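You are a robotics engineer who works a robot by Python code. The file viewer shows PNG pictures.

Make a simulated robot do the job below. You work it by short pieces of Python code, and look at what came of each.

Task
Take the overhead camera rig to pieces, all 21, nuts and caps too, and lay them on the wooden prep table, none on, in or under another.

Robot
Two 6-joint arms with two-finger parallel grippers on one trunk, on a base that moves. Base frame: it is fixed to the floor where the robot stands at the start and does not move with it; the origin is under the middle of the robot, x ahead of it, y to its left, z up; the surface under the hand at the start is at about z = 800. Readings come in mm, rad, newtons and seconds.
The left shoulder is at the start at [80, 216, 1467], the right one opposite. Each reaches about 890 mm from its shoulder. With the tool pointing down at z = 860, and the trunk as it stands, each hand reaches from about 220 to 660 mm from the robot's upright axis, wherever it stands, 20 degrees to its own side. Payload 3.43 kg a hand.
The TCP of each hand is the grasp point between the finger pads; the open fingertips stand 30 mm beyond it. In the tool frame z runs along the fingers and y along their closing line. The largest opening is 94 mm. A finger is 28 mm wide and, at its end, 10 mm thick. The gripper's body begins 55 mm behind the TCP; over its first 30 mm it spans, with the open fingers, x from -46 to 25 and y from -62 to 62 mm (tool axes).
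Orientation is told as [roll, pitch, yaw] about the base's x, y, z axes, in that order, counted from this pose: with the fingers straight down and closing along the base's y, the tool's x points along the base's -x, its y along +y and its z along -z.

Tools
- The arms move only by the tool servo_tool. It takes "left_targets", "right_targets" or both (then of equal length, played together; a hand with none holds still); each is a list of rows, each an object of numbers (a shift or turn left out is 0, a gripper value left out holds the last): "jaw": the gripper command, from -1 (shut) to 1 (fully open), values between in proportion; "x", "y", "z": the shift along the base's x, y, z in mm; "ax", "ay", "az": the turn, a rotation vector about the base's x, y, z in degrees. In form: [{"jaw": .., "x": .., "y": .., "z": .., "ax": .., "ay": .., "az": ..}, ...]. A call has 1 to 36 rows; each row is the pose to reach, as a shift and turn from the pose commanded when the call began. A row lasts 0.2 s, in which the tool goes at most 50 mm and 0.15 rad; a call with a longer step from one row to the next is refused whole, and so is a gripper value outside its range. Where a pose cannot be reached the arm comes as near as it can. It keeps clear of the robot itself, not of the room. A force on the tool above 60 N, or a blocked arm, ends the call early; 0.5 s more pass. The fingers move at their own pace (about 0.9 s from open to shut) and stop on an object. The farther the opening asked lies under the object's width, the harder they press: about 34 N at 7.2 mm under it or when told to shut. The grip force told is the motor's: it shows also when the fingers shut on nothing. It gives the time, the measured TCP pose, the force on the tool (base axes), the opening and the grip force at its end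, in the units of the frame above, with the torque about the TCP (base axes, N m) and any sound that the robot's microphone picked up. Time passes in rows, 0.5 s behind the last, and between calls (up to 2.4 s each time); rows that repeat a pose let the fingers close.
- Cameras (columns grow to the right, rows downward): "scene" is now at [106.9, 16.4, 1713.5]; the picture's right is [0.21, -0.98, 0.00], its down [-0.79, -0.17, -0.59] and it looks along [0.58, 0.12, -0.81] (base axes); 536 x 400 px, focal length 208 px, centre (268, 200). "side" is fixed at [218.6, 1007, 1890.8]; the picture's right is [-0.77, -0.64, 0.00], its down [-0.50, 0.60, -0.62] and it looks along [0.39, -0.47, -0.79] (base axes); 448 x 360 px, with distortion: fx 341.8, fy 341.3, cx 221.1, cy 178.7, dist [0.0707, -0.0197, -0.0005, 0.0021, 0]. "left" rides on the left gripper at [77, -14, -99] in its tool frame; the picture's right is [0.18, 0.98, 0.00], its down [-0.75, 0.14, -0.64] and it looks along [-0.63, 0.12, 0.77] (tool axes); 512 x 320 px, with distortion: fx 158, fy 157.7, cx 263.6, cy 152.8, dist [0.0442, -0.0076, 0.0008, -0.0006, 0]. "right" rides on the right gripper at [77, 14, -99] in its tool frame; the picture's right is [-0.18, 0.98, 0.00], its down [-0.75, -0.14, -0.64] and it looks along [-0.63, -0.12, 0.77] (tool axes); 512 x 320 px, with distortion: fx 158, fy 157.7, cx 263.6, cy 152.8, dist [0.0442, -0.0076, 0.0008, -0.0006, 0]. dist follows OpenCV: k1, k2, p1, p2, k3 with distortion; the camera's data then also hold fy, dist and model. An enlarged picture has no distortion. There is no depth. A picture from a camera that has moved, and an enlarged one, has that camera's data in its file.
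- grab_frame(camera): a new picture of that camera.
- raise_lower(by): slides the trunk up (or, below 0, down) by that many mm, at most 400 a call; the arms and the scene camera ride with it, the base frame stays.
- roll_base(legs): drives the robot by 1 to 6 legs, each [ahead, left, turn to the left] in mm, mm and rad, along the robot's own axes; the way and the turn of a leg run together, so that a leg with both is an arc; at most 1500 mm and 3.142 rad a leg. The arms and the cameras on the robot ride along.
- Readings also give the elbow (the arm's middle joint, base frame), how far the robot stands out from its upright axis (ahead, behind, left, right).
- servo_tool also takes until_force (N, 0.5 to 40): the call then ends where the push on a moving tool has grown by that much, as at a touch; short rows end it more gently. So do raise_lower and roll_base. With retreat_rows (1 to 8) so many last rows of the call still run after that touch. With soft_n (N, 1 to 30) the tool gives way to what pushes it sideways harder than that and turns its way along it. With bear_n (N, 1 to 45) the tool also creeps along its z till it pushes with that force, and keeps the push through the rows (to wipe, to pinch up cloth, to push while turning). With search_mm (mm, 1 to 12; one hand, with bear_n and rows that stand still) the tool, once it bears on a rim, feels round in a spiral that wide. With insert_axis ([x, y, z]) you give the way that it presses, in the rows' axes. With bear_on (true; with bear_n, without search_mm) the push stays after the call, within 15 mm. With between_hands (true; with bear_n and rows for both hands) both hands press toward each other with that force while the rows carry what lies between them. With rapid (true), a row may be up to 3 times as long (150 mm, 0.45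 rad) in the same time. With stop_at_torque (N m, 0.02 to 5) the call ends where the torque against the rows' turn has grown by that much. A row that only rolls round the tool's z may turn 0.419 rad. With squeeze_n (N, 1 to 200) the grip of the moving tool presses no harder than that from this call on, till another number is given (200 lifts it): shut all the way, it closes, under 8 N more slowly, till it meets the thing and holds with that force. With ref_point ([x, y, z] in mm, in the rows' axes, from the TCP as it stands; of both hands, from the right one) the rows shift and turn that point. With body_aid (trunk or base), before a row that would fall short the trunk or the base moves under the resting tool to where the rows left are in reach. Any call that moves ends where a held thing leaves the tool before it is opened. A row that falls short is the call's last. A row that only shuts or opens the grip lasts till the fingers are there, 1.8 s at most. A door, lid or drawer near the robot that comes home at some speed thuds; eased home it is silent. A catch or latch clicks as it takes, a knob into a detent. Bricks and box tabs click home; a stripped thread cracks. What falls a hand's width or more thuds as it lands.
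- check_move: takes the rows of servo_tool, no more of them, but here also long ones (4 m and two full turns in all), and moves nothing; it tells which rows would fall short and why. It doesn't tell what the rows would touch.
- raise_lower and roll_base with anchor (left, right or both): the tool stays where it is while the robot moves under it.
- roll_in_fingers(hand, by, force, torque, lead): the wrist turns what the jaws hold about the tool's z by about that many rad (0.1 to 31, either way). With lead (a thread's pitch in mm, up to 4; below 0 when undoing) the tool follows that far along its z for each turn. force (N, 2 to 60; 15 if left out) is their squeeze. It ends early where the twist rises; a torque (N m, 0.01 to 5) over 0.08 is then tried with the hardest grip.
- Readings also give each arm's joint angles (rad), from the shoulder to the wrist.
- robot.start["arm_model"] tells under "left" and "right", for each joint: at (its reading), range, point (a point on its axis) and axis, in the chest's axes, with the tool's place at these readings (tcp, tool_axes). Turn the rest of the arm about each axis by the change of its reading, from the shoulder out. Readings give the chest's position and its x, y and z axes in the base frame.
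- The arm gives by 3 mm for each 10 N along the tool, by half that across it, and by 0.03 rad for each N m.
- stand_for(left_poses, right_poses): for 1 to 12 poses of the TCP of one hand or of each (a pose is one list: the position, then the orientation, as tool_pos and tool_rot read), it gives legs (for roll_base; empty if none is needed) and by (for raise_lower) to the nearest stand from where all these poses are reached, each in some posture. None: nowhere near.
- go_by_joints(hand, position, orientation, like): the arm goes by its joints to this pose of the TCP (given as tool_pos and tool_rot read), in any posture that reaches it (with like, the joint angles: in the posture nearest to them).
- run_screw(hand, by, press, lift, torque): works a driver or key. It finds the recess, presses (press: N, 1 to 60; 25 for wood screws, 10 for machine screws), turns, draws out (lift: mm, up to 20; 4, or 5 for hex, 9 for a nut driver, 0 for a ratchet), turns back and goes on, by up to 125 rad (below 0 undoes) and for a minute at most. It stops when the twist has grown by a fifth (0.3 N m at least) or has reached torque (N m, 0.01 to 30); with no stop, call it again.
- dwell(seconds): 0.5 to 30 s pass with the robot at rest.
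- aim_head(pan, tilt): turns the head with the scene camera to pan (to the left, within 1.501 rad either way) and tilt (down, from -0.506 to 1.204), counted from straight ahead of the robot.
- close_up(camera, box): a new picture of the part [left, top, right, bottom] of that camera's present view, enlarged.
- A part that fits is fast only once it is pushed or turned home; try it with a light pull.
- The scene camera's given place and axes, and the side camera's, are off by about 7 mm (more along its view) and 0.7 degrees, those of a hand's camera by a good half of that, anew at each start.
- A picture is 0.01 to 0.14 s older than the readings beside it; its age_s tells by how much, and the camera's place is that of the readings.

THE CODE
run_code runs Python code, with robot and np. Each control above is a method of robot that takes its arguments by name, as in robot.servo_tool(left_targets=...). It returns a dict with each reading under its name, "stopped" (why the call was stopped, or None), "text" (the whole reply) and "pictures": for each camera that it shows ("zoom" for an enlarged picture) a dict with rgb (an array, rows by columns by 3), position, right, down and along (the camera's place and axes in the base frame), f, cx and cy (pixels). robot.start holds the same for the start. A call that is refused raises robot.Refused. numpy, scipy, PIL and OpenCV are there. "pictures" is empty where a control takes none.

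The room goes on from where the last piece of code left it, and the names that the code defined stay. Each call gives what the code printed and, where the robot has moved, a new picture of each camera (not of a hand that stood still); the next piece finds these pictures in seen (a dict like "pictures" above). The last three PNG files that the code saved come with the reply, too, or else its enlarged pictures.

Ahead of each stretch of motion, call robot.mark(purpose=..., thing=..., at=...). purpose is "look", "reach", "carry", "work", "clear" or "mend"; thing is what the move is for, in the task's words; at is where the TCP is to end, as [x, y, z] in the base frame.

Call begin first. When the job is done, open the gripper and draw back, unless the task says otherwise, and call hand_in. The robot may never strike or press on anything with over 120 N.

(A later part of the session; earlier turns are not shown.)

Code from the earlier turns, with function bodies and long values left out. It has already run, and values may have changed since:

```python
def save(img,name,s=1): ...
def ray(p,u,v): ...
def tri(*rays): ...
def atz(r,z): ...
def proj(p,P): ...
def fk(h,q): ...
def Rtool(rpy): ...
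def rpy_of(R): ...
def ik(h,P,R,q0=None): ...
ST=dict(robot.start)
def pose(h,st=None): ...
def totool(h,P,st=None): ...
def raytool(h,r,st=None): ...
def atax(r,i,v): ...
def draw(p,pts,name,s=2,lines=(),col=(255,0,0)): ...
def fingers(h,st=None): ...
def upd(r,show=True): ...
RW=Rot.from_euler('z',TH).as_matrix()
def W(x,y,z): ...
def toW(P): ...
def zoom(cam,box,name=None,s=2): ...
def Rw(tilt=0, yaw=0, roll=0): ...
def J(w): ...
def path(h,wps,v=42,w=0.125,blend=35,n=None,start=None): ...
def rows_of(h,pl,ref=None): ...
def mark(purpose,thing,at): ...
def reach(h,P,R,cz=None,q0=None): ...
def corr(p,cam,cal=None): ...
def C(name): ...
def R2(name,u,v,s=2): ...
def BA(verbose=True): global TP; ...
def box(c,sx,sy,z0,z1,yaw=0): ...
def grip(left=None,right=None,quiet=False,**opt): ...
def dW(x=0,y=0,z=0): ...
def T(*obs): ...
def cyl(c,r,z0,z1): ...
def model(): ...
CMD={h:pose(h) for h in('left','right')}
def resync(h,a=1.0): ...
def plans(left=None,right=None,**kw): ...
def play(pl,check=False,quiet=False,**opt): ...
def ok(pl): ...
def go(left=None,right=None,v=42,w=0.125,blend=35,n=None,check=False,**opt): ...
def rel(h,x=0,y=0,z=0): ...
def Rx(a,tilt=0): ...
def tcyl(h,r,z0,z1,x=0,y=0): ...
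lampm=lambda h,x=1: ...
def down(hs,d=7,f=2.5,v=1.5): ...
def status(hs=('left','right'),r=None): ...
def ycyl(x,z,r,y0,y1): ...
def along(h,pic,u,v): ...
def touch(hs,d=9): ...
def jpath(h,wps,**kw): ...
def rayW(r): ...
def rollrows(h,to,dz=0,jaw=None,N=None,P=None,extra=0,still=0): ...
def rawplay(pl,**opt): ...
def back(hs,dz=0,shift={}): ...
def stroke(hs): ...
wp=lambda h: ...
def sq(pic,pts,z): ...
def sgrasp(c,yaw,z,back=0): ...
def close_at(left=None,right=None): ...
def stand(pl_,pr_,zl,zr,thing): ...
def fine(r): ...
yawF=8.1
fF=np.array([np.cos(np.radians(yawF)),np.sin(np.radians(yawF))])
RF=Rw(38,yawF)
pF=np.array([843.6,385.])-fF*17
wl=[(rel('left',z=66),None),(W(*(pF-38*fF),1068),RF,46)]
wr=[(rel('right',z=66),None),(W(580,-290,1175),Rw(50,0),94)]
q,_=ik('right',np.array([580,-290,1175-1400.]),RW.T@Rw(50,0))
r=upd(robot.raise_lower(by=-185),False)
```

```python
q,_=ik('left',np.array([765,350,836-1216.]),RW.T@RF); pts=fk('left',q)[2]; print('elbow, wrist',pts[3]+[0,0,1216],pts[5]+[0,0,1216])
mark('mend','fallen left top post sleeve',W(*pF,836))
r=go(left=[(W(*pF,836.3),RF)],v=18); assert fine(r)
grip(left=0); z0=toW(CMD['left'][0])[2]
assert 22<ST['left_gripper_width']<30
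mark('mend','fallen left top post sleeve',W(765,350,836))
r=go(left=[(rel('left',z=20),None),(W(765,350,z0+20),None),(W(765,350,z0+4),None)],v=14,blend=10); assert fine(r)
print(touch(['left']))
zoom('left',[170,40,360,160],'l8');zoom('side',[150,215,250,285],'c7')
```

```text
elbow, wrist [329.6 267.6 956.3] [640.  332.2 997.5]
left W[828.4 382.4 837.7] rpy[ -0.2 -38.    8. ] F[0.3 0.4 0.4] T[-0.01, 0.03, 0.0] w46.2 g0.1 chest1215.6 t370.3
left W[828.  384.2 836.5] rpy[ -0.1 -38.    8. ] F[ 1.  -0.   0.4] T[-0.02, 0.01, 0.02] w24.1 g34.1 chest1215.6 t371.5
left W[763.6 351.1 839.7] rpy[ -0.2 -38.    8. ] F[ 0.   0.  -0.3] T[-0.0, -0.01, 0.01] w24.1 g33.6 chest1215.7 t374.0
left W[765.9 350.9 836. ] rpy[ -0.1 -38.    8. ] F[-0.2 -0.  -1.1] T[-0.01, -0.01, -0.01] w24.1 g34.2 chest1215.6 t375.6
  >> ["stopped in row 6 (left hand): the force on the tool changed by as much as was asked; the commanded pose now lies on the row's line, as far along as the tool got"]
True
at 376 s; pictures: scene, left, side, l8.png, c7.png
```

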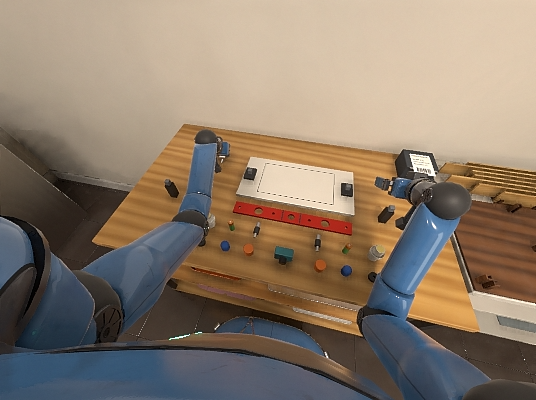

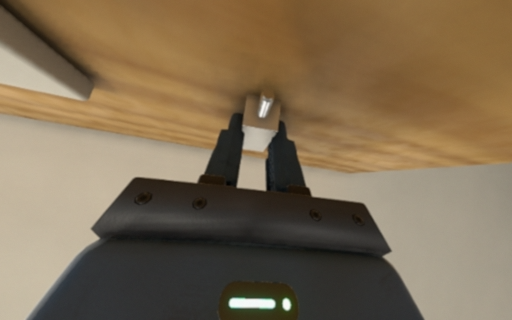

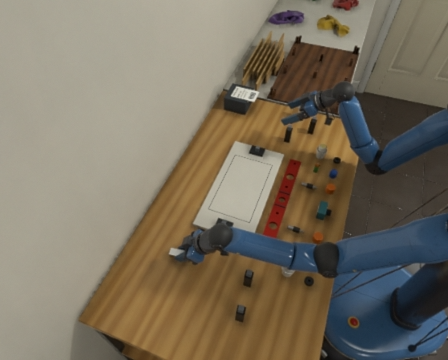

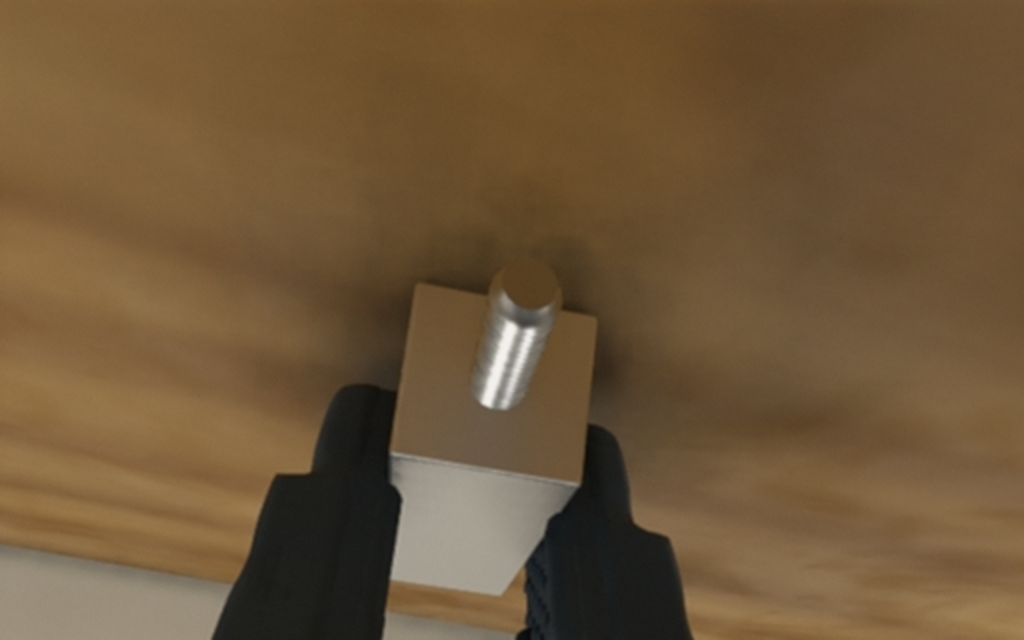

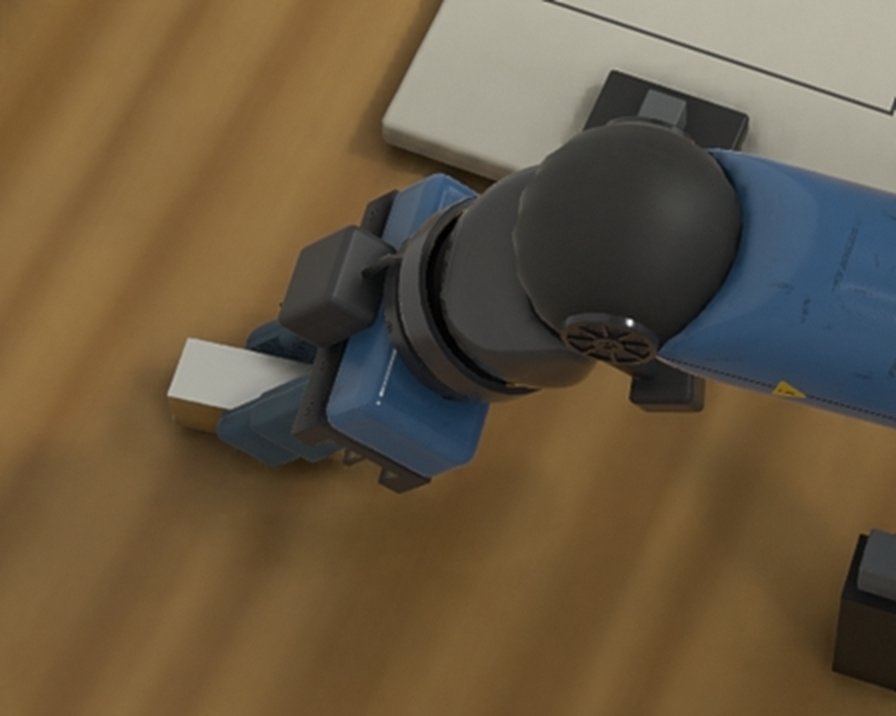

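```python
mark('clear','left top post sleeve',rel('left',z=250))
grip(left=94,quiet=True)
r=upd(robot.raise_lower(by=250),False); status(r=r)
zoom('scene',[165,150,425,320],'a6');zoom('side',[150,75,370,335],'c7');zoom('side',[215,75,350,185],'c8')
```

```text
left W[ 765.1  350.5 1086.7] rpy[ -0.1 -37.9   8. ] F[ 0.3 -0.3  0.5] T[-0.02, -0.02, 0.01] w93.9 g0.1 chest1465.9 t380.2
right W[ 580.5 -289.1 1239.1] rpy[  0.1 -49.7   0.1] F[-0.   0.2 -0.1] T[0.0, -0.02, -0.02] w93.5 g0.0 chest1465.9 t380.2
at 380 s; pictures: scene, right, left, side, a6.png, c7.png, c8.png
```

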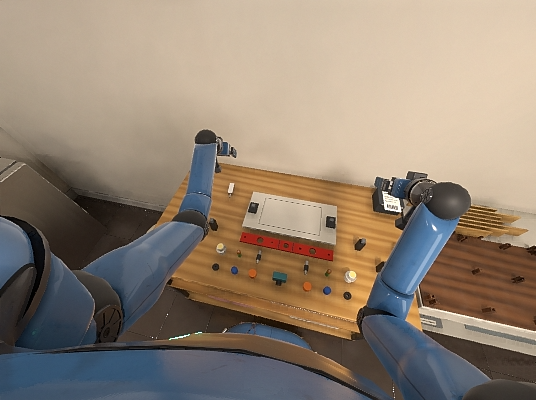

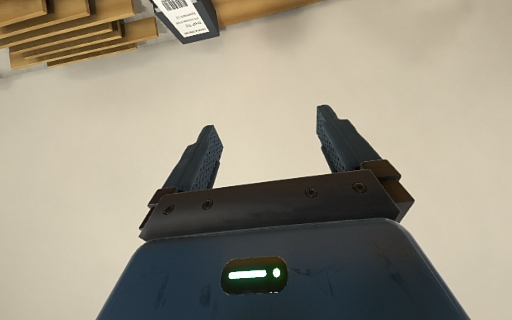

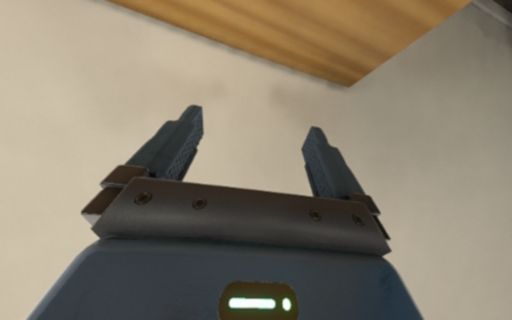

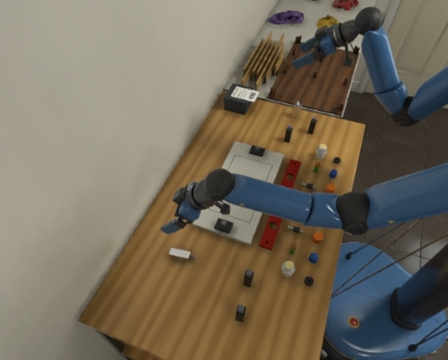

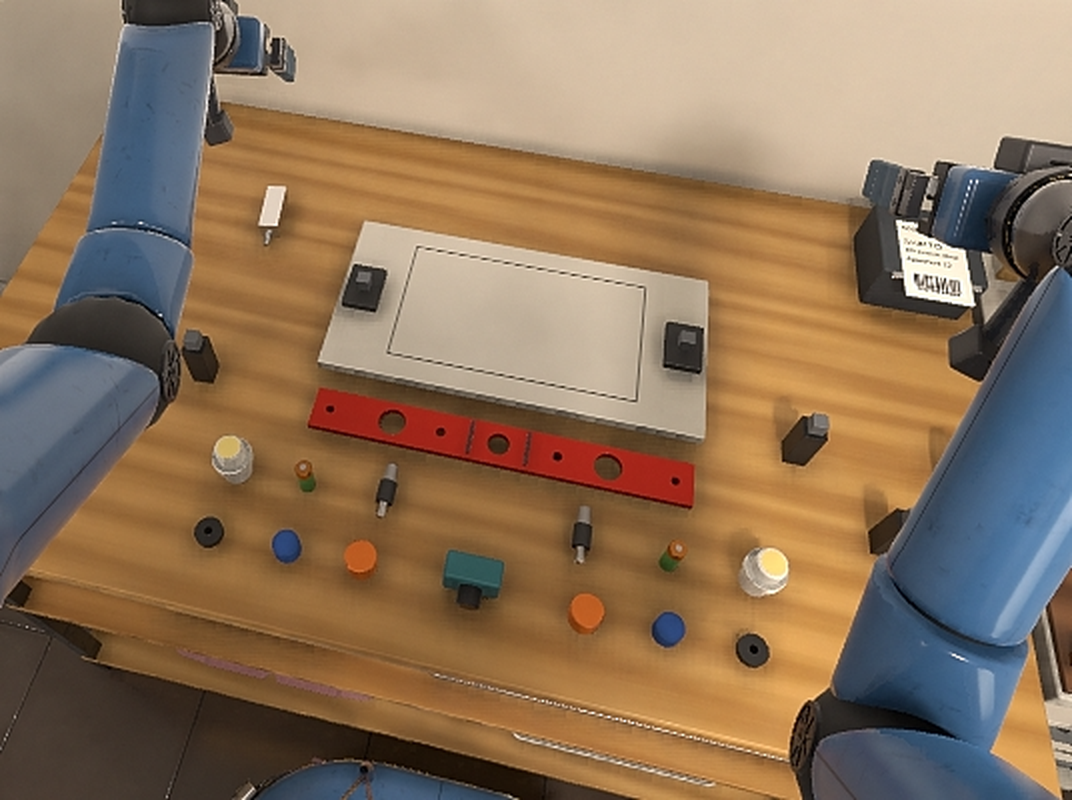

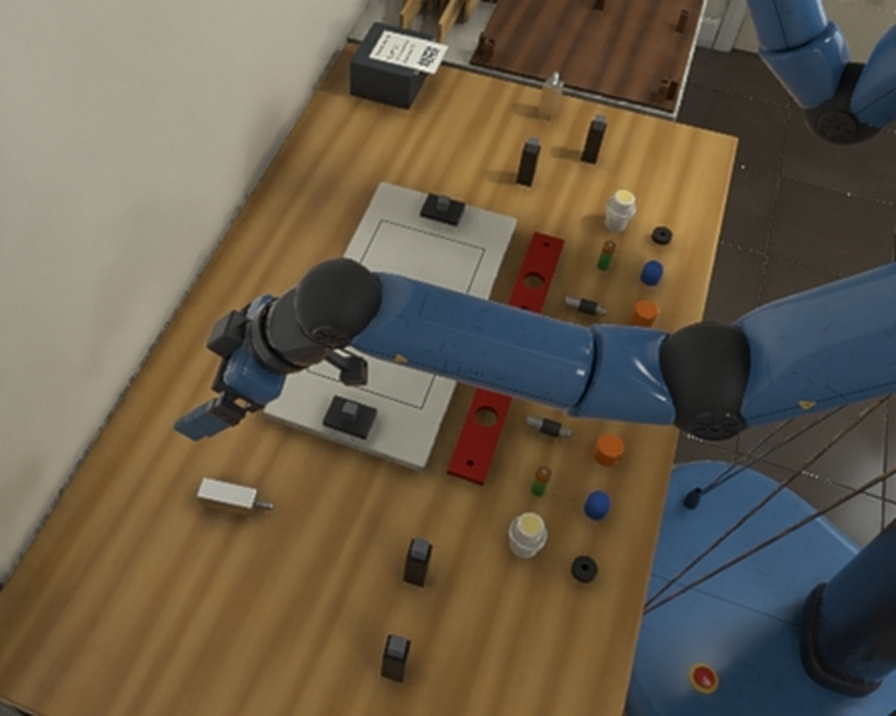

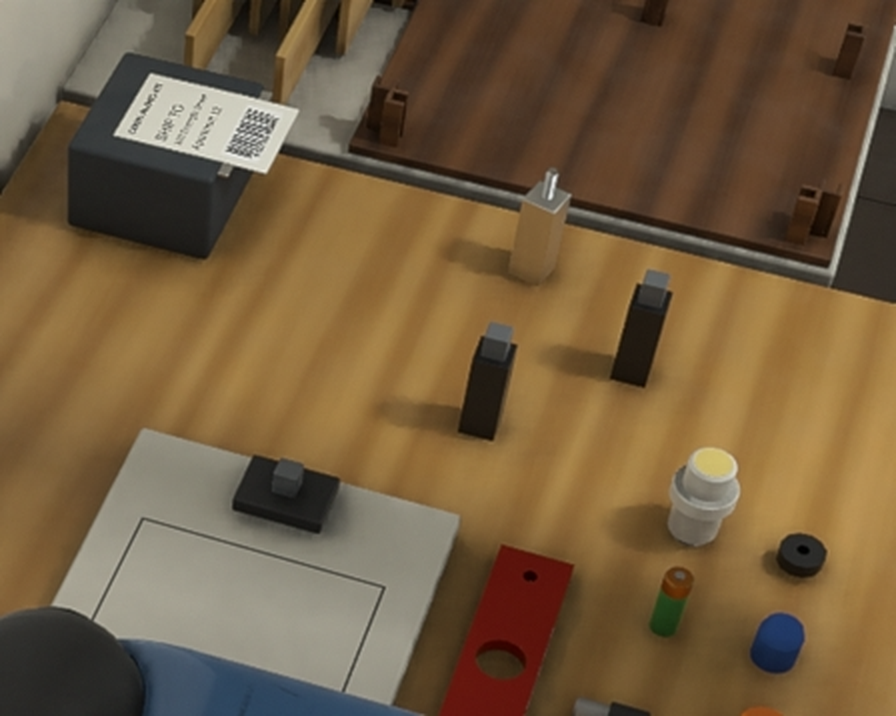

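Request:
hand_in()

```text
Handed in.
```

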